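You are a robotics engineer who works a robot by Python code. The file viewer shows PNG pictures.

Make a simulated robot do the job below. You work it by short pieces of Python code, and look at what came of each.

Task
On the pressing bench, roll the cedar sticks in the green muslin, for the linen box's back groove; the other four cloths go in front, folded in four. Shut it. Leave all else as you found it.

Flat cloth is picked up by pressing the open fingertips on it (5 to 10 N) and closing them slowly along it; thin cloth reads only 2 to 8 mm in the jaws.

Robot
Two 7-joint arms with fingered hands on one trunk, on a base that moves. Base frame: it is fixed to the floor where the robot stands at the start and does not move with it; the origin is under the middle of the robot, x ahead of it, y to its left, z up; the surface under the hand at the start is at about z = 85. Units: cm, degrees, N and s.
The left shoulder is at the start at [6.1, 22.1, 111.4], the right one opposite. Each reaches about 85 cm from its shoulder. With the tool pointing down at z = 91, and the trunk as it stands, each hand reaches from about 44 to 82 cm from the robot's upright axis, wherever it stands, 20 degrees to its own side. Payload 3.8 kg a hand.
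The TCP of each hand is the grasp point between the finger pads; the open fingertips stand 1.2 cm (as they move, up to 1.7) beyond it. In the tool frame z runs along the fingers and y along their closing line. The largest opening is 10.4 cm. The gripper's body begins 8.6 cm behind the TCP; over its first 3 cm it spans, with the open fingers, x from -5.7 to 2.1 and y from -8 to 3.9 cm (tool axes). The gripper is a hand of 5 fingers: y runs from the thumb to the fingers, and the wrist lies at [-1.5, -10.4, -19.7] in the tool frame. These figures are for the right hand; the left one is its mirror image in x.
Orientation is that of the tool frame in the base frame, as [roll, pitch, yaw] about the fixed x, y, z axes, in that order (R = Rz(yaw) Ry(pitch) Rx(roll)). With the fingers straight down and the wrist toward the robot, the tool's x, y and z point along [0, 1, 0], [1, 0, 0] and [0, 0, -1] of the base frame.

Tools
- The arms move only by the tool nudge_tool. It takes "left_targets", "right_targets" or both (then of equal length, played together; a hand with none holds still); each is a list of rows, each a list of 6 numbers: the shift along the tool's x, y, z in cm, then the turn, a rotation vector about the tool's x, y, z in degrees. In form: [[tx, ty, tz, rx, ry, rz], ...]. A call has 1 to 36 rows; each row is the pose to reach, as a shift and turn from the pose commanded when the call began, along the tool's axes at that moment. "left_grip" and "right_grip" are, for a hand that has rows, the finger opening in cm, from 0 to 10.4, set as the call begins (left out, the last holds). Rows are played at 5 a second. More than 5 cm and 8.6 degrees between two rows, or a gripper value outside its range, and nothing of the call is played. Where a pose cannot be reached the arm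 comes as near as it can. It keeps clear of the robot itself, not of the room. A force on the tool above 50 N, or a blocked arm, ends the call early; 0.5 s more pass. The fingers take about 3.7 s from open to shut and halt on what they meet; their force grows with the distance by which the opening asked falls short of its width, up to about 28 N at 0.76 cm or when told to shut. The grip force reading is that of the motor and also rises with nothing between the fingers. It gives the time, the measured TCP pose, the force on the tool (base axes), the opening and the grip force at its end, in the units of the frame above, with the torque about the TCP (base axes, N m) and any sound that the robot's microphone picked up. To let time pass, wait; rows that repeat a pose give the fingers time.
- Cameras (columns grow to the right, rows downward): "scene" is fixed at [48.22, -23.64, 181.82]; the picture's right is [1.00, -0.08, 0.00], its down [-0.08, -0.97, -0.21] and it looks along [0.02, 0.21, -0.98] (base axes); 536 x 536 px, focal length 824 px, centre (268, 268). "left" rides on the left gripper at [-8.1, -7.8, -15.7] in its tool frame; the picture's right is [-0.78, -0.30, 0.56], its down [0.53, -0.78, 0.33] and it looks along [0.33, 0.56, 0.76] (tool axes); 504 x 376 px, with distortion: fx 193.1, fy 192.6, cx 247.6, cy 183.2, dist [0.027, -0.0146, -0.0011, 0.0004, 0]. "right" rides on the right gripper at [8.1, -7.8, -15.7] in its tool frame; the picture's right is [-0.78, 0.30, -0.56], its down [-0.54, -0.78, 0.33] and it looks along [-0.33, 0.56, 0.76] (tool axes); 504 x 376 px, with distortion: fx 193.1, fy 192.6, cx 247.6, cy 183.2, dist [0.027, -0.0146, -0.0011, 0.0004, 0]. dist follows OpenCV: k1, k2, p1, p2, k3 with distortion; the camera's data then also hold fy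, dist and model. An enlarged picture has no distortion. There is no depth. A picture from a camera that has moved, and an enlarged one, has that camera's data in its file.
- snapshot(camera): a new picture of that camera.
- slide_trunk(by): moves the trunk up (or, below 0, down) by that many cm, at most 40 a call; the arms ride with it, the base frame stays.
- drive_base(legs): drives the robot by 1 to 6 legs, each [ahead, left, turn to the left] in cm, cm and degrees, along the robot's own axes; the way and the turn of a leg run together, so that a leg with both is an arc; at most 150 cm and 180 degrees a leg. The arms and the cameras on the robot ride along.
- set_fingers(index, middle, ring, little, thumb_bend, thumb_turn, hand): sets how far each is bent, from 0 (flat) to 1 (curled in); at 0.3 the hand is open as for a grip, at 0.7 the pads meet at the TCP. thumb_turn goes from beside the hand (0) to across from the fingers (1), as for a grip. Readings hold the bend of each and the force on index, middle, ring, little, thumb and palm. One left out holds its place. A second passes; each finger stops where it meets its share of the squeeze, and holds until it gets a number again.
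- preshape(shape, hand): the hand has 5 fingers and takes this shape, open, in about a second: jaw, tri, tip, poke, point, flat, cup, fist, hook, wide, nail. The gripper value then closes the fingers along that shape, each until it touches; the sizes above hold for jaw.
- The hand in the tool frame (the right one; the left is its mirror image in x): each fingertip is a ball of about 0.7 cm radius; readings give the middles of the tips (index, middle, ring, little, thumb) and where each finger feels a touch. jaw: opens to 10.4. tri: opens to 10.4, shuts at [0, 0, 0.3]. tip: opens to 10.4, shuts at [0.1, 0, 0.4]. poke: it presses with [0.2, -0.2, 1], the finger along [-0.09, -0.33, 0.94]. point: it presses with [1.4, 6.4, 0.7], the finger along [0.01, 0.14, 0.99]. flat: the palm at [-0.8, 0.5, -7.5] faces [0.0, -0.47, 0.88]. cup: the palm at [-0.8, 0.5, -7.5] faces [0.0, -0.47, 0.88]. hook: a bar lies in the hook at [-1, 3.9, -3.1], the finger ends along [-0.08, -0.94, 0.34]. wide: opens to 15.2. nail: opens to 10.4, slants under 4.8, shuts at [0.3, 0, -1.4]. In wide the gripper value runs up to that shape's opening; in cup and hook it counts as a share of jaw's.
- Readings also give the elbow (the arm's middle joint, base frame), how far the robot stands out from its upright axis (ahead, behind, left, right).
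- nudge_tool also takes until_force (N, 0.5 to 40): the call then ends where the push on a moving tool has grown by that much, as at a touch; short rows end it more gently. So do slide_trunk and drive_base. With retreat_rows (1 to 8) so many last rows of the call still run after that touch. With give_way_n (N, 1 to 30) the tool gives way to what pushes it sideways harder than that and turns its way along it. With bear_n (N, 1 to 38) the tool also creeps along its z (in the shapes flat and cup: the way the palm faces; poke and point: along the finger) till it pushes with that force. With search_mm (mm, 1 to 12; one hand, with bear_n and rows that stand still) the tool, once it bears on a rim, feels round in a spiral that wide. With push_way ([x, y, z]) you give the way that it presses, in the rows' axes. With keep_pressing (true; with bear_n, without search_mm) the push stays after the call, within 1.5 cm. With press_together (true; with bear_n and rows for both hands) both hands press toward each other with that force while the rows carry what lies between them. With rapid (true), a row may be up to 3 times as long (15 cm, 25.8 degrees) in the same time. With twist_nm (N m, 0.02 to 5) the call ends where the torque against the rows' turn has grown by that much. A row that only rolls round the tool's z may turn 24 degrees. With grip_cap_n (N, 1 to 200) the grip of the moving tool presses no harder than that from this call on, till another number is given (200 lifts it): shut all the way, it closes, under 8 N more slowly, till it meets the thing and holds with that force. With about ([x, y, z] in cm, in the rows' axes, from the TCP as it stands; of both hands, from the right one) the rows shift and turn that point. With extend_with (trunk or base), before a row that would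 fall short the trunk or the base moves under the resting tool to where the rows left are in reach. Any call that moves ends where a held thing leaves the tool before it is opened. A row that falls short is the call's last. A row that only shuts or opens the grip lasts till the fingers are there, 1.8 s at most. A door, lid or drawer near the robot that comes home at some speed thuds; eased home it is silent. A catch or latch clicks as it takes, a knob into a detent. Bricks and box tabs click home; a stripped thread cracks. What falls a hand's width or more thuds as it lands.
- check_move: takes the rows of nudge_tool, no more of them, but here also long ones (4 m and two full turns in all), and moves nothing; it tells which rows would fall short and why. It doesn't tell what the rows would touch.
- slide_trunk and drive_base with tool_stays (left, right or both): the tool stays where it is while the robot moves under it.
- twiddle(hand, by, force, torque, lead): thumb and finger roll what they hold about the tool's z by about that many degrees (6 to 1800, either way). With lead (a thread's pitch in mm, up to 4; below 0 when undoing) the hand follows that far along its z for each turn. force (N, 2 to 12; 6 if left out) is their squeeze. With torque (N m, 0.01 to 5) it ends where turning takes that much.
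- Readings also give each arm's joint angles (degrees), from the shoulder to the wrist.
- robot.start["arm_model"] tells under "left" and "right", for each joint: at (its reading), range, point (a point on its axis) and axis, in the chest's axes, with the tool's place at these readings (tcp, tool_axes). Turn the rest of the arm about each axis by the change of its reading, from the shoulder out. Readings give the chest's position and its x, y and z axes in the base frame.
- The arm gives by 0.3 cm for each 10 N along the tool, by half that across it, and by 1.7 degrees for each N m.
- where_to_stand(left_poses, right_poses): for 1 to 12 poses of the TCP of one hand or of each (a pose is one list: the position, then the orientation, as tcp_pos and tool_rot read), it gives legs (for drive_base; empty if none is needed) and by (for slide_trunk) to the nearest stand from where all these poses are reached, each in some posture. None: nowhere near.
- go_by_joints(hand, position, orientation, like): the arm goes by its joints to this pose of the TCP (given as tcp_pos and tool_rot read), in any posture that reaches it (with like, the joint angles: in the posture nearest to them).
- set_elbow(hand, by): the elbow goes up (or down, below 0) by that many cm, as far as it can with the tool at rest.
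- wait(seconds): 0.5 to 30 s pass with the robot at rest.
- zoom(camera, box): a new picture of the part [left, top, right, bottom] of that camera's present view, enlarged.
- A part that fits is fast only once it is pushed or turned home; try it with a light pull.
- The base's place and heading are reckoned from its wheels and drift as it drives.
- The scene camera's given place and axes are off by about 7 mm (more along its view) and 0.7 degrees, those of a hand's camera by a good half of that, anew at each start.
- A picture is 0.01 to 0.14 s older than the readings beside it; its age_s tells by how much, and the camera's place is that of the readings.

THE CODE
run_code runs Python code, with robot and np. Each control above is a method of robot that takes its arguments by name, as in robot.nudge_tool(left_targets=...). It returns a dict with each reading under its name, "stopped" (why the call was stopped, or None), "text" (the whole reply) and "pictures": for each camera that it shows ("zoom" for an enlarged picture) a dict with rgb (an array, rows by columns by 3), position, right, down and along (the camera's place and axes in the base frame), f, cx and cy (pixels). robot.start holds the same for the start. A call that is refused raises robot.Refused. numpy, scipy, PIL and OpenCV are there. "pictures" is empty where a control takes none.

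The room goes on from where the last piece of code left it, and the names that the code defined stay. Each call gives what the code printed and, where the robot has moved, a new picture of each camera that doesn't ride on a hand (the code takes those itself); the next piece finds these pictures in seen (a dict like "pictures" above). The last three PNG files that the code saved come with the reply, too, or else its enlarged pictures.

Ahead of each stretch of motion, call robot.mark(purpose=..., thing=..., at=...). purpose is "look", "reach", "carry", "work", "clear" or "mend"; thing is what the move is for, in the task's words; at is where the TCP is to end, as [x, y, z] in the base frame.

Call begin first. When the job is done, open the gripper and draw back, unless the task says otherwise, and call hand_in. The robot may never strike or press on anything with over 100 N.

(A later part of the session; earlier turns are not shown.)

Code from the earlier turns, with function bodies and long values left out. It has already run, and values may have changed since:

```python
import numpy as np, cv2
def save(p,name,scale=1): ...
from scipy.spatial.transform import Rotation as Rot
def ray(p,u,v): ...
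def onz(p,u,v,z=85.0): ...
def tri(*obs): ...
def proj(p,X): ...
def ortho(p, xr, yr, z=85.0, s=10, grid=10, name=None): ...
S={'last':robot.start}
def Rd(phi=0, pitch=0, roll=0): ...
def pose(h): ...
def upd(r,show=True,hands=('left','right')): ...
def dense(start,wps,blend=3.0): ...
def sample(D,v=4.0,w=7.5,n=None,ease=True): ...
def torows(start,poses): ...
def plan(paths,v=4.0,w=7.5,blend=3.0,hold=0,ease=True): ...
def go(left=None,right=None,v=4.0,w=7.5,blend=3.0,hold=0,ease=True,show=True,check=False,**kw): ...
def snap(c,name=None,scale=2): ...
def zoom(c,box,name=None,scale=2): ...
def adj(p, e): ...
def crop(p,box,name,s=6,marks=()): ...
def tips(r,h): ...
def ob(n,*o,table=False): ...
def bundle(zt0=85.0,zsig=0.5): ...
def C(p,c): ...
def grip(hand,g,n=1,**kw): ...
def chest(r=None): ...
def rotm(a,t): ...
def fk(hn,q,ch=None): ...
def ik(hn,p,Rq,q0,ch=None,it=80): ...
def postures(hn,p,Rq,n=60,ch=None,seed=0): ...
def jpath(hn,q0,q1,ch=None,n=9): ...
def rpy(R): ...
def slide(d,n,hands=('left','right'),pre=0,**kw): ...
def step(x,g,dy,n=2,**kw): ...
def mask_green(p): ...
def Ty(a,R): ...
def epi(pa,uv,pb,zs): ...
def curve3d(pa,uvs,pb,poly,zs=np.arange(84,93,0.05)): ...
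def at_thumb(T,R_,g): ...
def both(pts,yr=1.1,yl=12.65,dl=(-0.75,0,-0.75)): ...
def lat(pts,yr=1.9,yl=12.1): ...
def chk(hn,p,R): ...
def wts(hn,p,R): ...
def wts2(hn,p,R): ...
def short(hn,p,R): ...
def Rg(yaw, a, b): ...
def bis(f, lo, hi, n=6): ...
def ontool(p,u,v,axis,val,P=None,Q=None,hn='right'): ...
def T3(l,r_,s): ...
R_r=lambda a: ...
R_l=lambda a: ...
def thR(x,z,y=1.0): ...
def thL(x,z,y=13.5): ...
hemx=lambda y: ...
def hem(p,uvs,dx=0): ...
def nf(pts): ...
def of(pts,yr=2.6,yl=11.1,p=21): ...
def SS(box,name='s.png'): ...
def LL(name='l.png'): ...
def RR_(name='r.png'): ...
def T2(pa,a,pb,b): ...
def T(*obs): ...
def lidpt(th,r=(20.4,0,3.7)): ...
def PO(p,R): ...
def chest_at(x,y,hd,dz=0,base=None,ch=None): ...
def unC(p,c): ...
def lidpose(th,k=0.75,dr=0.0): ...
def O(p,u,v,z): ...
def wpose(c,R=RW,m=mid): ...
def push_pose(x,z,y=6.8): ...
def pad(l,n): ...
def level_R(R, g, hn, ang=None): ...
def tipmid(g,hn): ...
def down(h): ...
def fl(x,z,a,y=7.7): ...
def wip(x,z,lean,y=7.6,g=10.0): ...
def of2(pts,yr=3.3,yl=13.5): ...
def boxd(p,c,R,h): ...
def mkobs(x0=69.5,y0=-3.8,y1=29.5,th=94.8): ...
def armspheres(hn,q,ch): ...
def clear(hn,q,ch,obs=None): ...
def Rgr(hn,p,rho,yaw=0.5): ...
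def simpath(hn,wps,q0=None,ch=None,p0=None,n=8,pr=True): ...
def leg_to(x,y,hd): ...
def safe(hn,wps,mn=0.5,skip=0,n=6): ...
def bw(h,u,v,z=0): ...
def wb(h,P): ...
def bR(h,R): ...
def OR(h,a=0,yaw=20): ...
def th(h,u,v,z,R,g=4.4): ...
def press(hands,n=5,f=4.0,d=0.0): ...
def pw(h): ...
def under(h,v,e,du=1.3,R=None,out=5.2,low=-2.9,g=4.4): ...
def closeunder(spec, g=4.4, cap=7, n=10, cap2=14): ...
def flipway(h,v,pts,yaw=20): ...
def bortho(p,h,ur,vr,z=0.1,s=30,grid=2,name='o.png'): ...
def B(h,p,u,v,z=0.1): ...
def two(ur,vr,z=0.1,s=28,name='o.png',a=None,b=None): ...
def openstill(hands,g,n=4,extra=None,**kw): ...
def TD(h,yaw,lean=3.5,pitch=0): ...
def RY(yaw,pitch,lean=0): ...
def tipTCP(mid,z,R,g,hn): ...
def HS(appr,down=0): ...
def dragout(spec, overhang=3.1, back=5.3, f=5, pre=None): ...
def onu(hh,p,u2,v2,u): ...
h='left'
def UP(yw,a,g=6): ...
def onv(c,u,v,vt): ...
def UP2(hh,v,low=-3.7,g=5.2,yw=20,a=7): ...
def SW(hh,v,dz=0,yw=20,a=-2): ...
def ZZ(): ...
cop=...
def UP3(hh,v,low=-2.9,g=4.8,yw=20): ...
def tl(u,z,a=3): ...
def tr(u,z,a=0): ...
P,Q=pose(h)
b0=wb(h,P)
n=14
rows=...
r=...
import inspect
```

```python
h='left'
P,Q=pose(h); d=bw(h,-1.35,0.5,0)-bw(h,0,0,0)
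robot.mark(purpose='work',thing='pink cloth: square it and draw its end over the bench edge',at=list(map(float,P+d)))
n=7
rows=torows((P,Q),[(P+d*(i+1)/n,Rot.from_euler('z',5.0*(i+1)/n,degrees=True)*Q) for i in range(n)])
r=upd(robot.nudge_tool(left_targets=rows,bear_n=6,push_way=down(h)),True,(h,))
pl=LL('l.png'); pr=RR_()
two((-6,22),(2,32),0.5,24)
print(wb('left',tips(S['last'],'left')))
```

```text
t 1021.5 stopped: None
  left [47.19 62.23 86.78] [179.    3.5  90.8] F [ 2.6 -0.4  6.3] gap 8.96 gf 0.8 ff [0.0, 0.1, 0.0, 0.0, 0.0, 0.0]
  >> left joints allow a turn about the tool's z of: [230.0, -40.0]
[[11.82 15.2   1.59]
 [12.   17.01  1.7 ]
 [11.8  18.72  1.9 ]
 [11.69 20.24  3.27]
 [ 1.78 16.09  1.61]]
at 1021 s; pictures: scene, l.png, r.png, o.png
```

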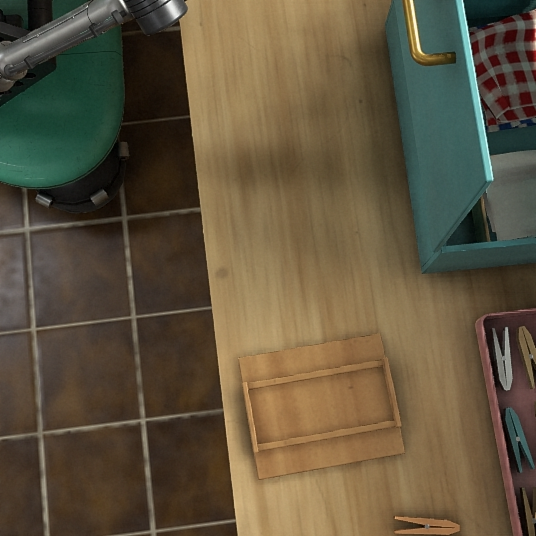

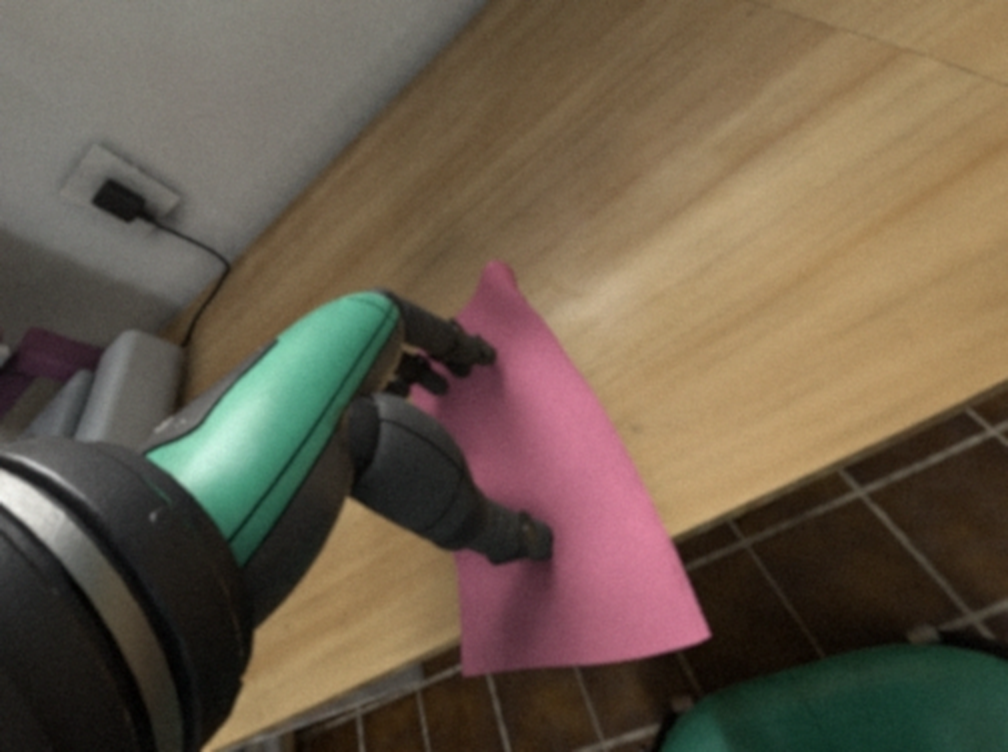

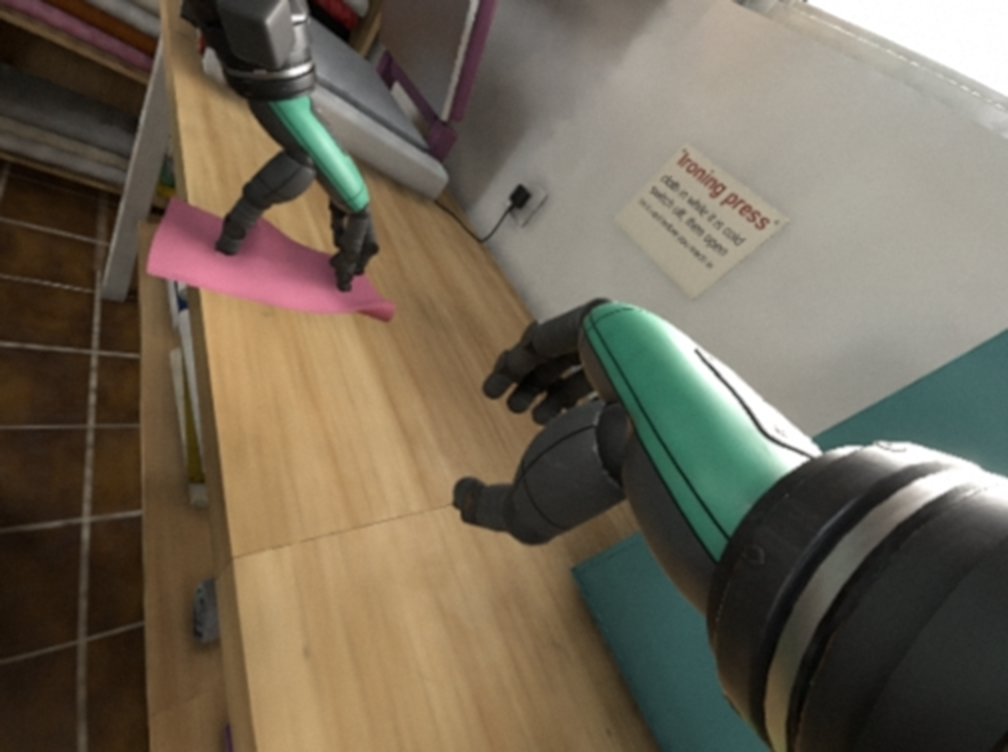

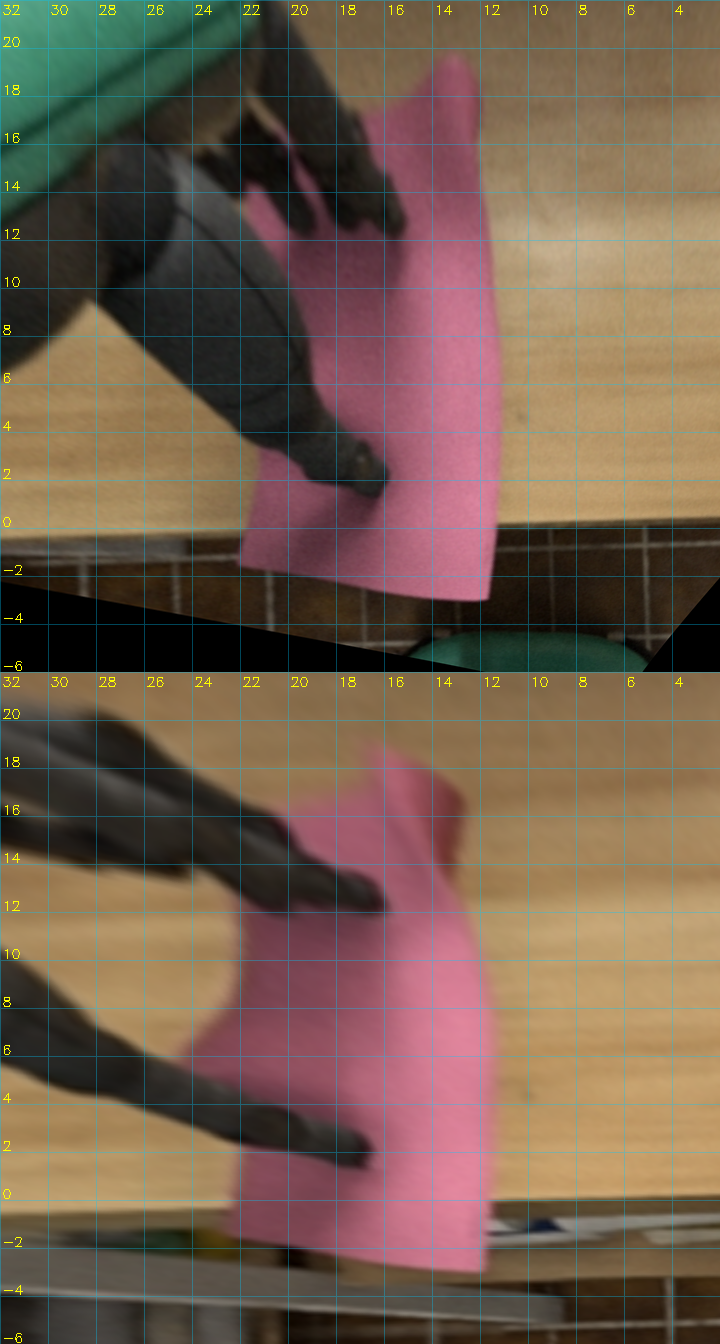

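```python
h='left'; v=16.5; g=5.2
P,Q=pose(h)
way=[(P+[0,0,3],Q),th(h,-2,v,5,OR(h,-38,0),g),th(h,-5,v,2.2,OR(h,-12,0),g),th(h,-4.6,v,-2.2,OR(h,2,0),g)]
r=go(left=way,check=True)
if 'short' not in r['text']:
    robot.mark(purpose='reach',thing='pink cloth: near end',at=list(map(float,way[-1][0])))
    r=go(left=way,left_grip=g,blend=2)
    pl=LL('l.png'); pr=RR_()
    print(wb('left',tips(S['last'],'left')))
```

```text
11 rows: every row is in reach
left fingertips at the last pose, as now bent (base frame): [[39.7, 61.9, 89.7], [39.4, 63.6, 89.9], [39.0, 65.2, 89.8], [37.6, 66.7, 90.5], [34.8, 62.3, 80.9]]
t 1022.3 stopped: stopped in row 3 (left hand): the held thing left the tool; the commanded pose is now the measured one
  left [44.46 62.46 90.3 ] [169.3   1.9  91.7] F [0.3 0.2 0.4] gap 7.81 gf 0.0 ff [0.0, 0.0, 0.1, 0.1, 0.0, 0.0]
  >> left joints allow a turn about the tool's z of: [260.0, -50.0]
  >> stopped in row 3 (left hand): the held thing left the tool; the commanded pose is now the measured one
[[ 9.04 15.75  6.01]
 [ 8.45 17.36  5.86]
 [ 8.29 19.13  6.17]
 [ 8.07 20.63  7.41]
 [-0.12 16.2   4.41]]
at 1023 s; pictures: scene, l.png, r.png
```

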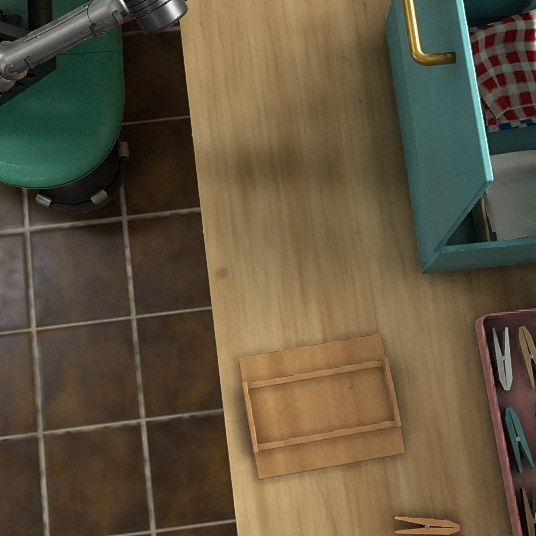

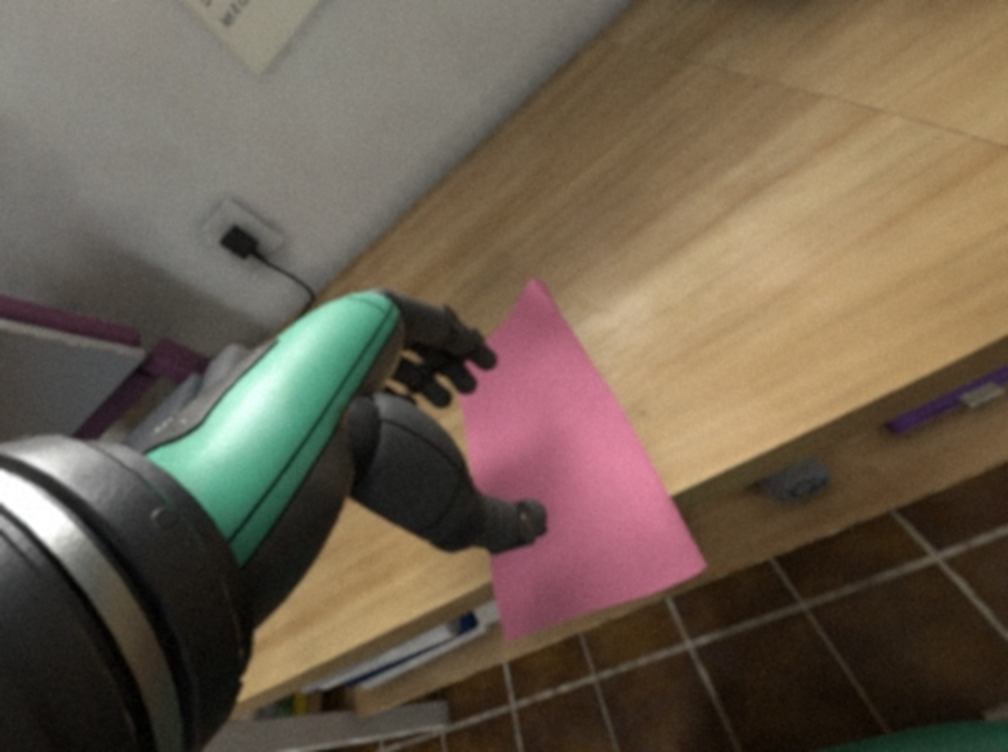

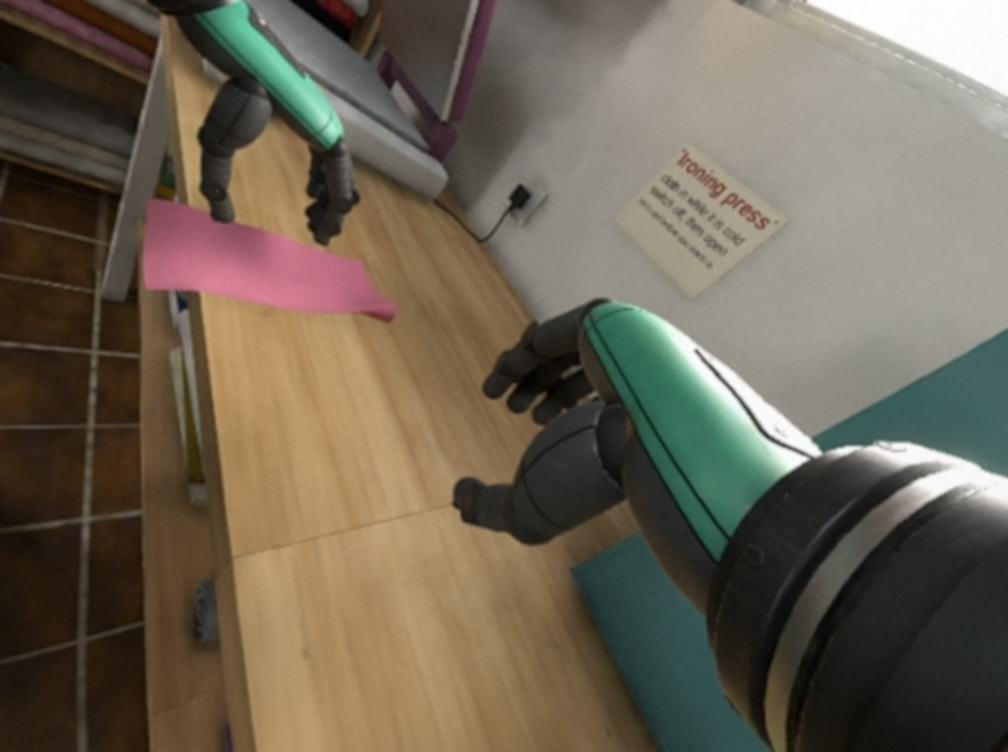

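```python
two((-6,22),(2,32),0.5,24)
way=[th(h,-2.2,v,4.6,OR(h,-36,0),g),th(h,-5,v,2.2,OR(h,-12,0),g),th(h,-4.6,v,-2.2,OR(h,2,0),g)]
r=go(left=way,left_grip=g,blend=2)
pl=LL('l.png'); pr=RR_()
print(wb('left',tips(S['last'],'left')))
```

```text
t 1025.1 stopped: None
  left [37.   62.32 85.71] [117.   -0.3  92.4] F [0.3 0.1 0.7] gap 5.24 gf 0.1 ff [0.0, 0.1, 0.0, 0.0, 0.1, 0.1]
  >> left joints allow a turn about the tool's z of: [270.0, -110.0]
[[-1.43 15.82  3.69]
 [-1.45 17.53  3.67]
 [-1.79 19.27  3.86]
 [-2.86 20.75  4.49]
 [-4.59 16.51 -2.31]]
at 1025 s; pictures: scene, o.png, l.png, r.png
```

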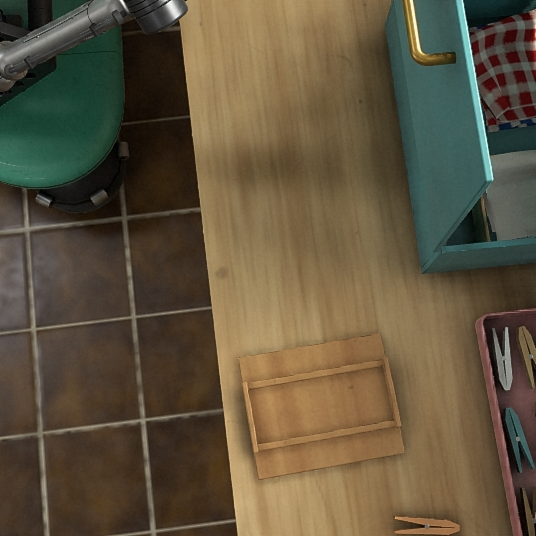

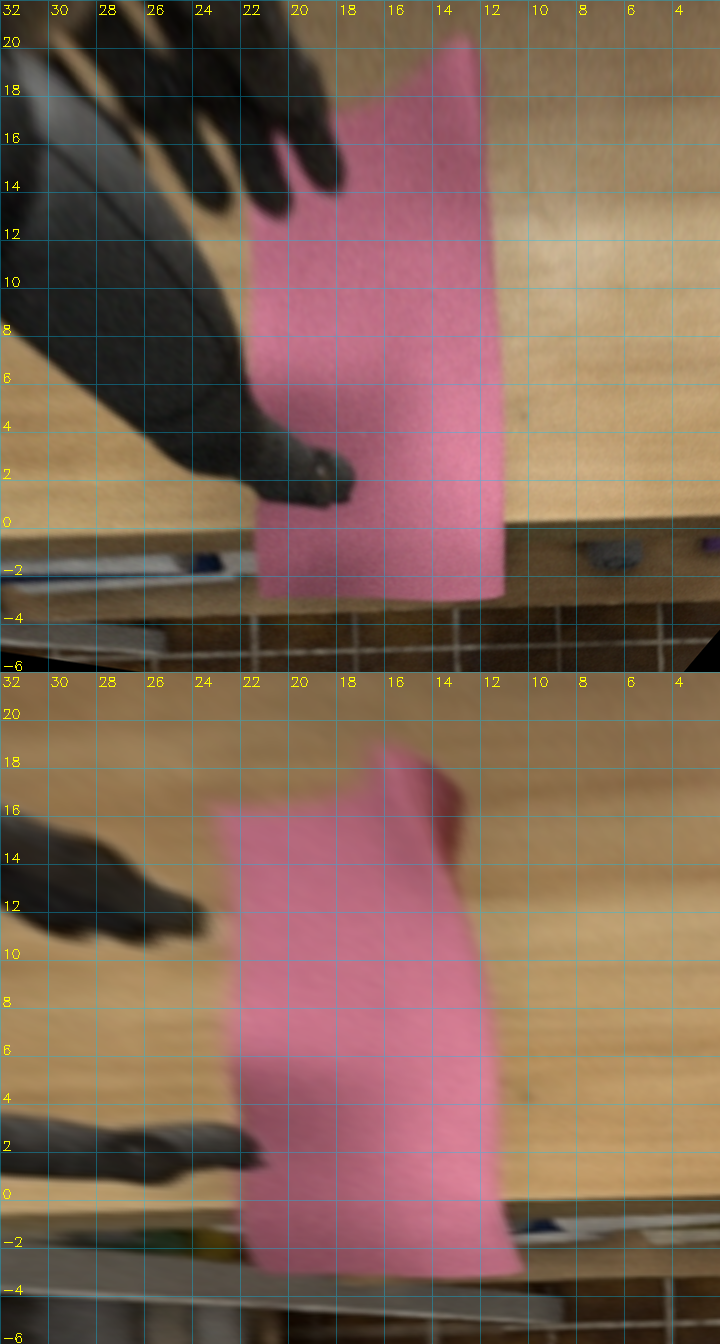

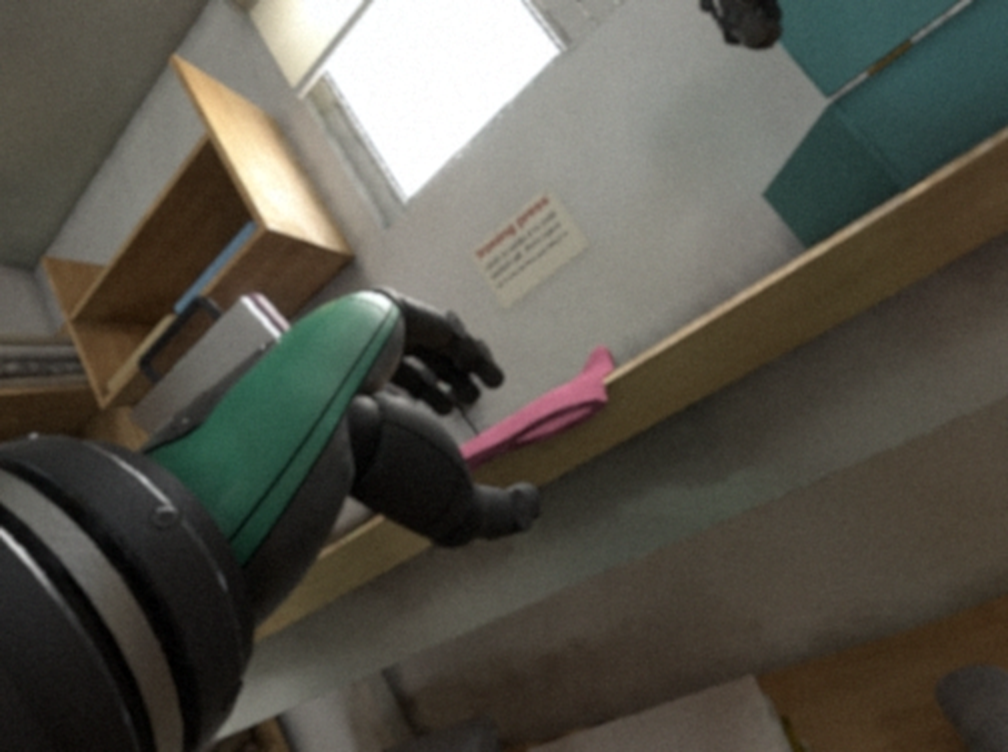

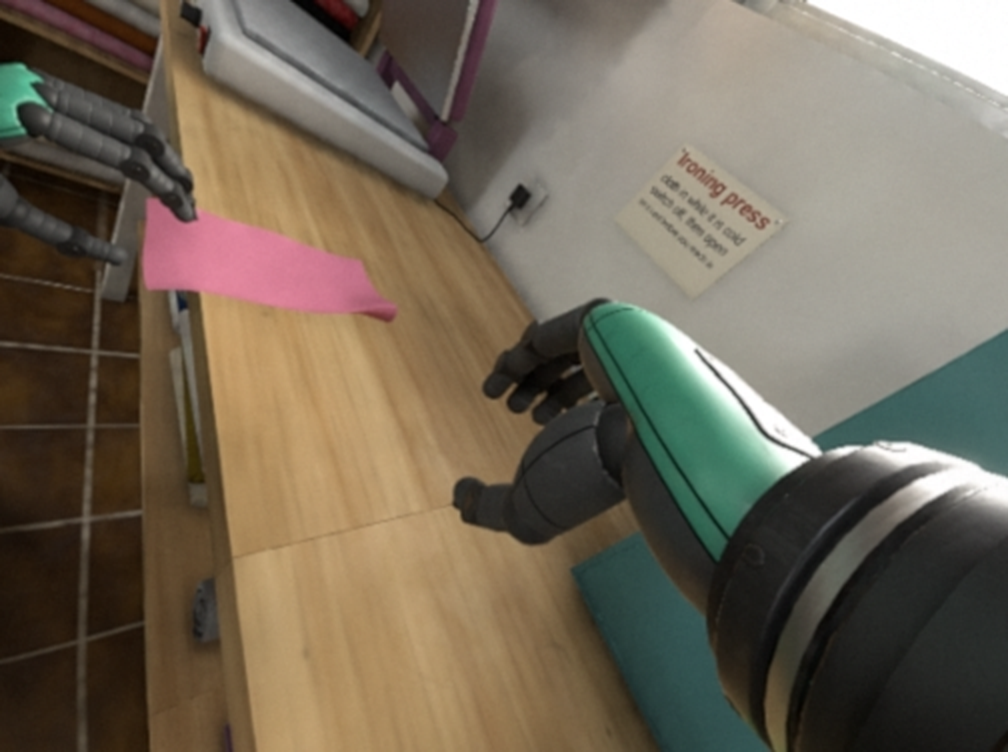

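```python
zl,zr=ZZ()
zr=C(zoom('right',[40,70,220,205],'r.png'),'right')
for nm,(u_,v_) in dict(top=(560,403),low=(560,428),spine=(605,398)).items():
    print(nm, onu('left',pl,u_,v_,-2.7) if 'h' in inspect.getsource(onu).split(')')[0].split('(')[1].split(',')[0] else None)
```

```text
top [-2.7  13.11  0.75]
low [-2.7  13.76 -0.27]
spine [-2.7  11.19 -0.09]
at 1025 s; pictures: l.png, r.png
```

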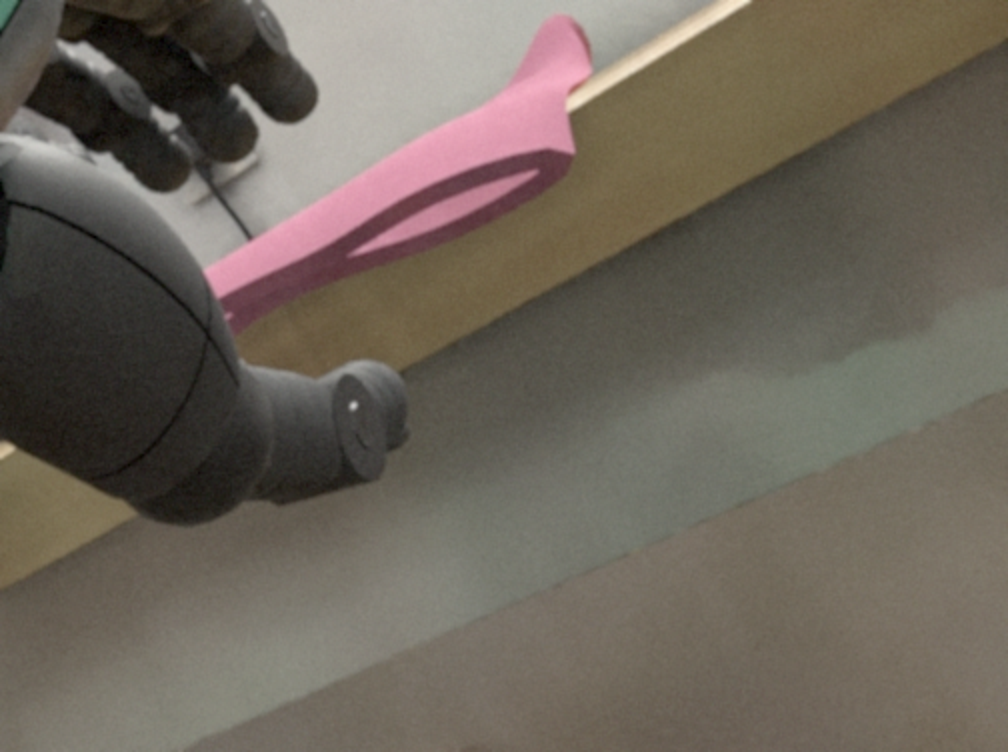

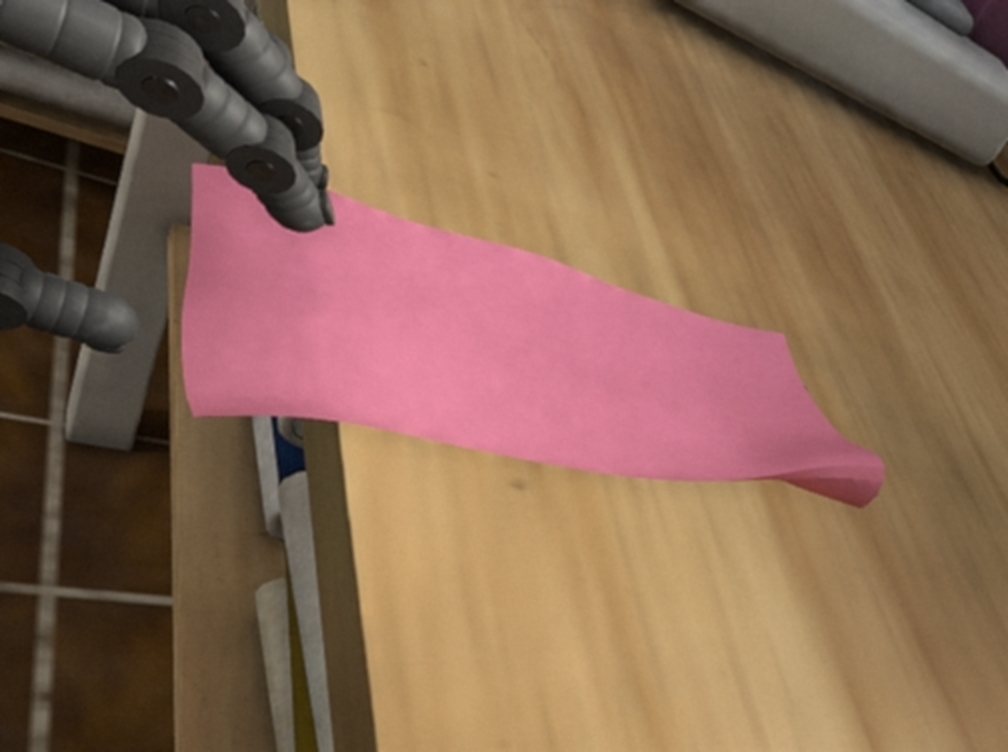

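```python
v=16.3
way=[th(h,-1.35,v,-1.9,OR(h,0,0),g),th(h,-1.1,v,-0.7,OR(h,0,0),g)]
robot.mark(purpose='reach',thing='pink cloth: pinch the near end',at=list(map(float,bw(h,-1.0,v,1.0))))
r=go(left=way,v=2.0,blend=0.8,until_force=6)
print(wb('left',tips(S['last'],'left')))
if not r['stopped']:
    r=closeunder({h:(bw(h,-1.05,v,0.3),OR(h,0,0))},g=5.2,n=10,cap=8)
    print(wb('left',tips(S['last'],'left')))
pl=LL('l.png'); zl=C(zoom('left',[190,140,390,290],'l.png'),'left'); zr=C(zoom('right',[40,70,220,205],'r.png'),'right')
```

```text
t 1027.2 stopped: None
  left [40.65 62.33 87.24] [118.8   0.   91.9] F [ 0.3 -0.1  0.5] gap 5.24 gf 0.0 ff [0.1, 0.0, 0.0, 0.0, 0.1, 0.0]
  >> left joints allow a turn about the tool's z of: [290.0, -120.0]
[[ 2.3  15.69  5.16]
 [ 2.3  17.4   5.14]
 [ 1.98 19.14  5.33]
 [ 0.94 20.64  5.98]
 [-1.05 16.38 -0.74]]
t 1029.9 stopped: None
  left [39.48 62.22 86.17] [118.9  -0.1  92.5] F [0.1 0.5 6. ] gap 0.0 gf 7.7 ff [0.1, 0.0, 0.1, 0.0, 0.1, 0.0]
  >> left joints allow a turn about the tool's z of: [280.0, -110.0]
[[-0.05 15.59  1.66]
 [-0.07 17.31  1.71]
 [-0.6  19.06  1.53]
 [-1.85 20.57  2.08]
 [-1.06 16.11  0.16]]
at 1030 s; pictures: scene, l.png, r.png
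```

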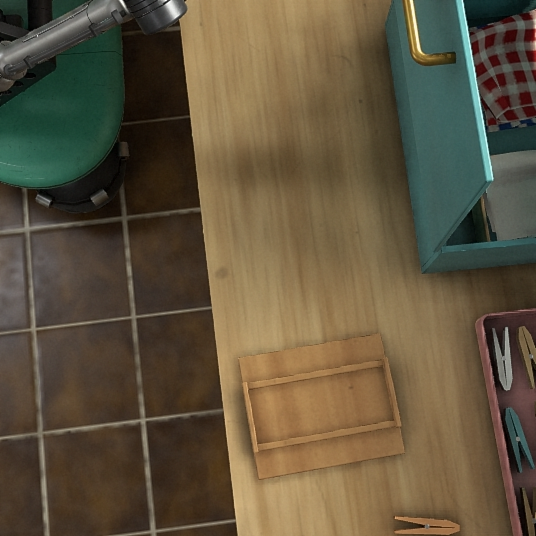

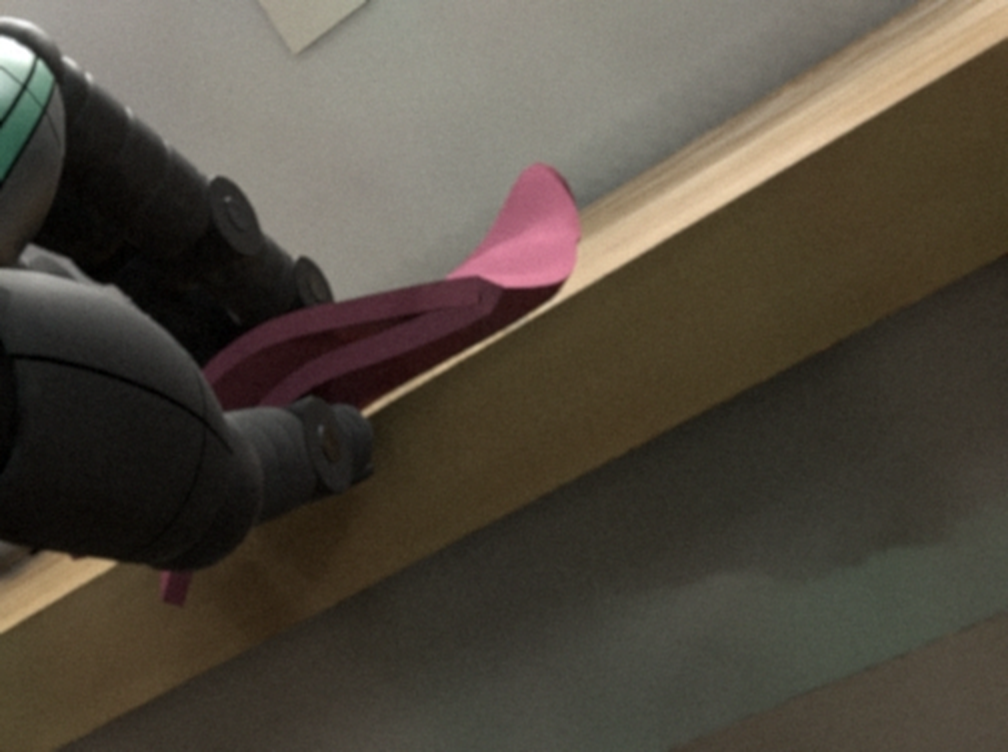

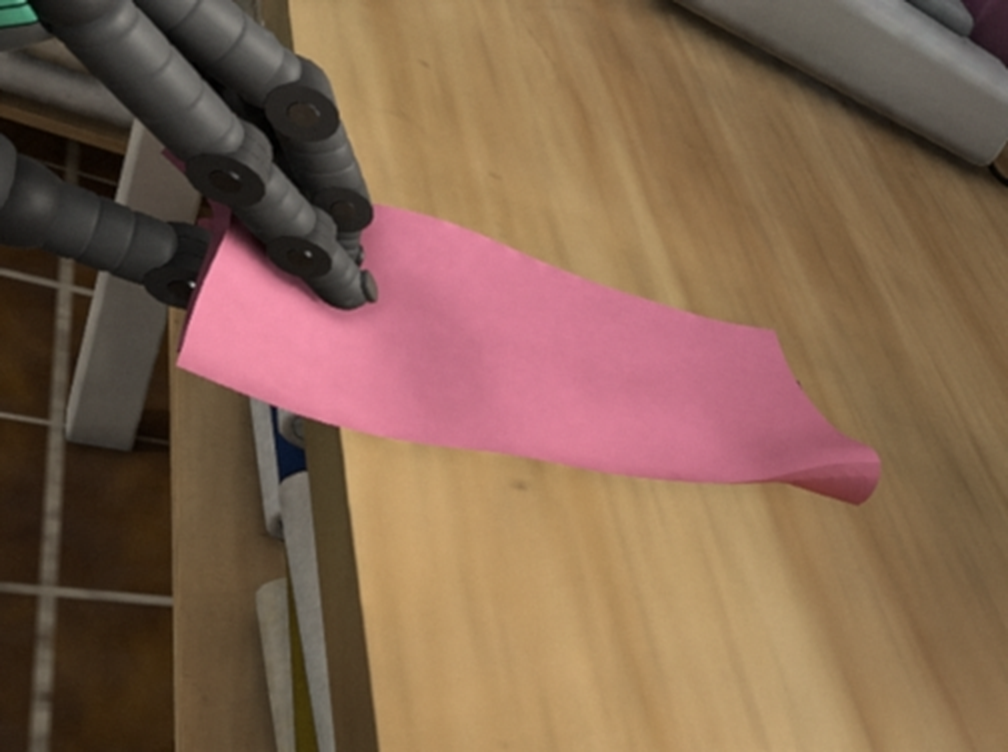

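```python
v=16.3
way=[(bw(h,u,v+dv,z),OR(h,a,yw)) for u,z,a,dv,yw in [(-0.6,3.8,-12,0,0),(2.8,6.8,-30,0.2,0),(7,7.7,-48,0.5,-1),(10.4,6.5,-62,0.8,-2),(12.4,4.8,-74,1.0,-3)]]
r=go(left=way,check=True)
if 'short' not in r['text']:
    robot.mark(purpose='work',thing='pink cloth: second fold',at=list(map(float,way[-1][0])))
    r=go(left=way,v=2.0,w=6,blend=1.5,grip_cap_n=12)
    print(wb('left',tips(S['last'],'left')))
pl=LL('l0.png'); pr=RR_(); zl=C(zoom('left',[170,130,390,295],'l.png'),'left'); zr=C(zoom('right',[60,70,240,205],'r.png'),'right')
two((-6,22),(2,32),0.5,24)
```

```text
12 rows: every row is in reach
left fingertips at the last pose, as now bent (base frame): [[53.2, 63.1, 88.5], [52.9, 64.9, 88.9], [52.5, 66.5, 89.3], [52.8, 68.0, 90.7], [51.3, 63.6, 89.2]]
t 1033.4 stopped: None
  left [52.68 63.73 89.26] [-166.5   -2.5   92.7] F [ 0.2 -0.2 -0.1] gap 0.0 gf 12.2 ff [0.0, 0.0, 0.1, 0.1, 0.1, 0.0]
  >> left joints allow a turn about the tool's z of: [140.0, -110.0]
[[12.79 16.71  3.85]
 [12.74 18.41  4.09]
 [12.23 20.01  4.59]
 [12.78 21.53  5.78]
 [11.13 17.33  4.4 ]]
at 1033 s; pictures: scene, l.png, r.png, o.png
```

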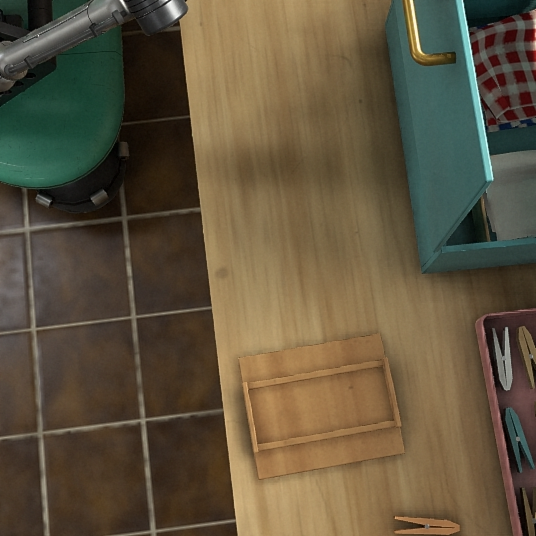

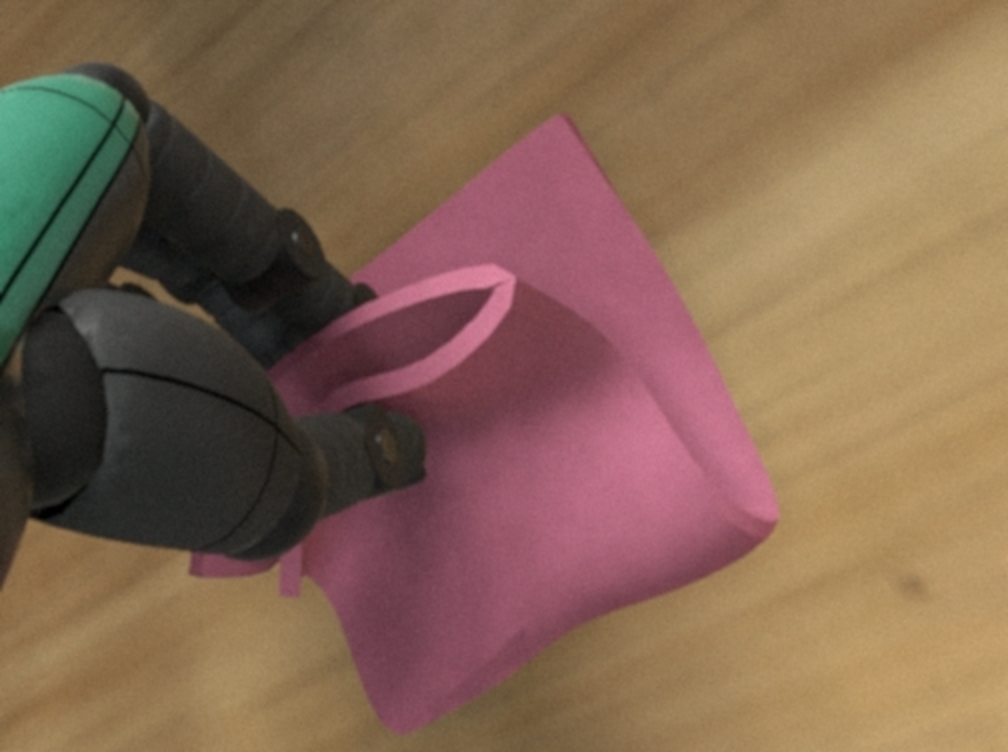

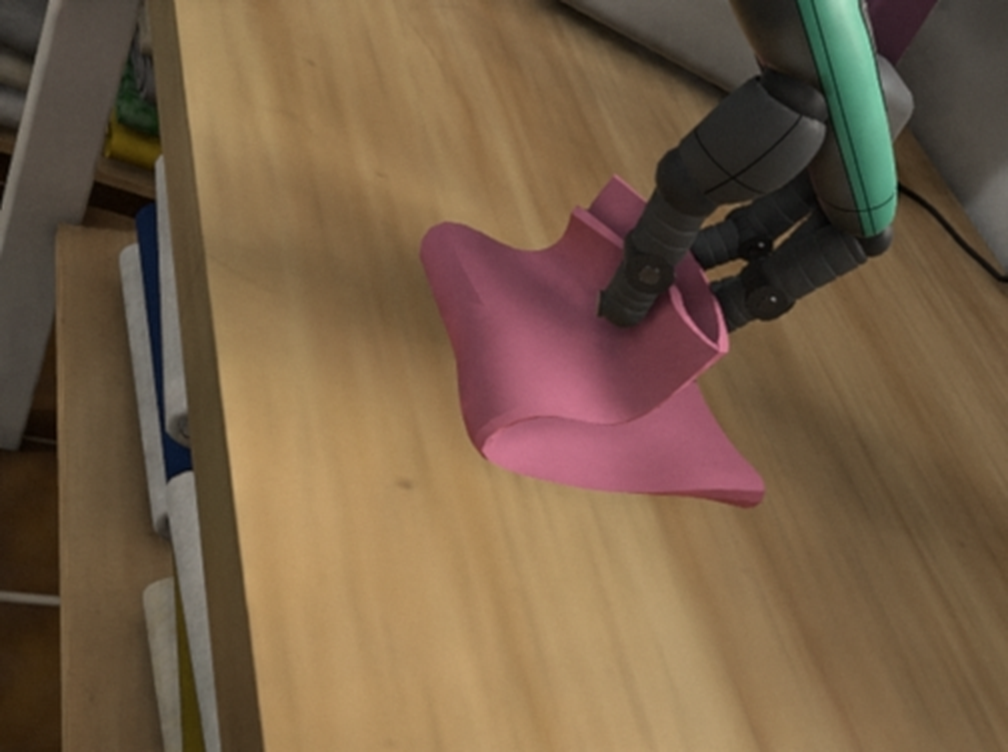

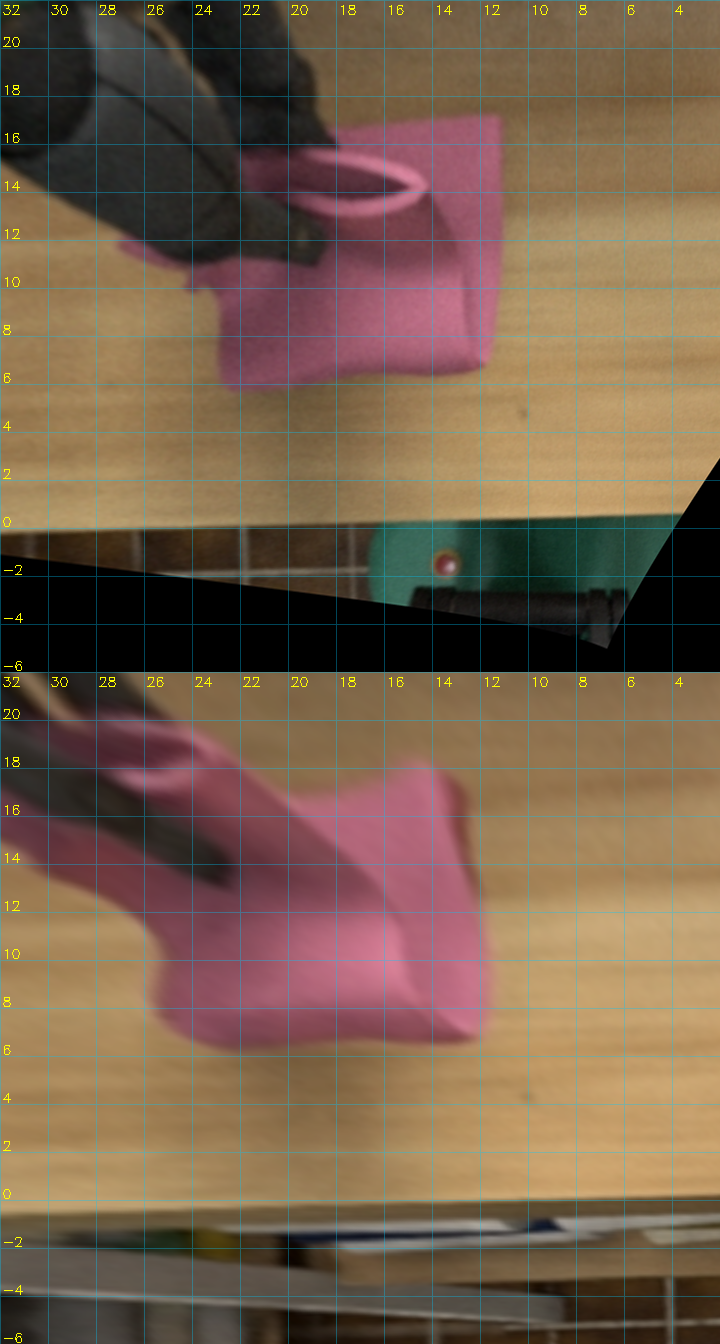

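```python
for nm,a,b in [('stub spine',(512,280),(726,350)),('far spine top',(562,116),(764,484)),('fold spine',(776,520),(484,450)),('lower corner L',(290,597),(577,210)),('upper corner L',(192,574),(614,178)),('fold L',(402,733),(432,228))]:
    res=T((zl,)+a,(zr,)+b); P=res[0] if isinstance(res,tuple) else res
    print(nm,wb('left',P),res)
```

```text
stub spine [12.66 12.23  7.25] (array([53.13, 58.71, 92.05]), [0.39, 0.39])
far spine top [16.12 10.73  3.31] (array([56.65, 57.34, 88.11]), [0.26, 0.26])
fold spine [ 7.15 11.43  1.5 ] (array([47.66, 57.7 , 86.3 ]), [0.33, 0.33])
lower corner L [ 9.69 19.41  6.36] (array([49.89, 65.77, 91.16]), [0.34, 0.34])
upper corner L [10.81 20.59  7.45] (array([50.96, 66.99, 92.25]), [0.32, 0.32])
fold L [ 6.3  20.27  3.23] (array([46.47, 66.5 , 88.03]), [0.3, 0.3])
at 1033 s; pictures: none, as the robot has not moved
```

```python
def rl(p,dy=0):
    q=dict(p); q['position']=np.array(p['position'],float)+[-0.95,dy,-0.1]; return q
for dy in (0,):
  for nm,a,b in [('stub spine',(512,280),(726,350)),('far spine top',(562,116),(764,484)),('fold spine',(776,520),(484,450)),('lower corner L',(290,597),(577,210)),('upper corner L',(192,574),(614,178)),('fold L',(402,733),(432,228)),('knot',(912,583),(405,484)),('thumb screw',(384,447),(650,273))]:
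    res=T((zl,)+a,(rl(zr,dy),)+b); print(nm,wb('left',res[0]),res[1])
```

```text
stub spine [12.38 12.53  6.9 ] [0.03, 0.03]
far spine top [15.83 10.95  3.04] [0.16, 0.16]
fold spine [ 6.77 11.74  0.94] [0.07, 0.07]
lower corner L [ 9.45 20.23  5.64] [0.03, 0.03]
upper corner L [10.65 21.55  6.71] [0.05, 0.05]
fold L [ 5.92 21.07  2.44] [0.05, 0.05]
knot [ 4.63 10.27  0.14] [0.14, 0.14]
thumb screw [10.99 16.47  6.37] [0.12, 0.12]
at 1033 s; pictures: none, as the robot has not moved
```

```python
way=[(bw(h,13.6,17.2,3.9),OR(h,-80,-3)),(bw(h,14.3,17.1,3.0),OR(h,-85,-3))]
r=go(left=way,v=1.2,w=4,blend=0.8,until_force=4)
print(wb('left',tips(S['last'],'left')))
pl=LL('l0.png'); pr=RR_(); zl=C(zoom('left',[170,130,390,295],'l.png'),'left'); zr=C(zoom('right',[60,70,240,205],'r.png'),'right')
two((-6,22),(2,32),0.5,24)
```

```text
t 1034.8 stopped: None
  left [54.54 63.68 87.92] [-156.3   -3.2   92.4] F [-0.6 -0.6  1.8] gap 0.0 gf 12.1 ff [0.0, 0.1, 0.0, 0.0, 0.1, 0.0]
  >> left joints allow a turn about the tool's z of: [100.0, -80.0]
[[14.53 16.59  2.44]
 [14.52 18.29  2.7 ]
 [14.1  19.89  3.31]
 [14.85 21.39  4.4 ]
 [13.   17.2   3.28]]
at 1035 s; pictures: scene, l.png, r.png, o.png
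```

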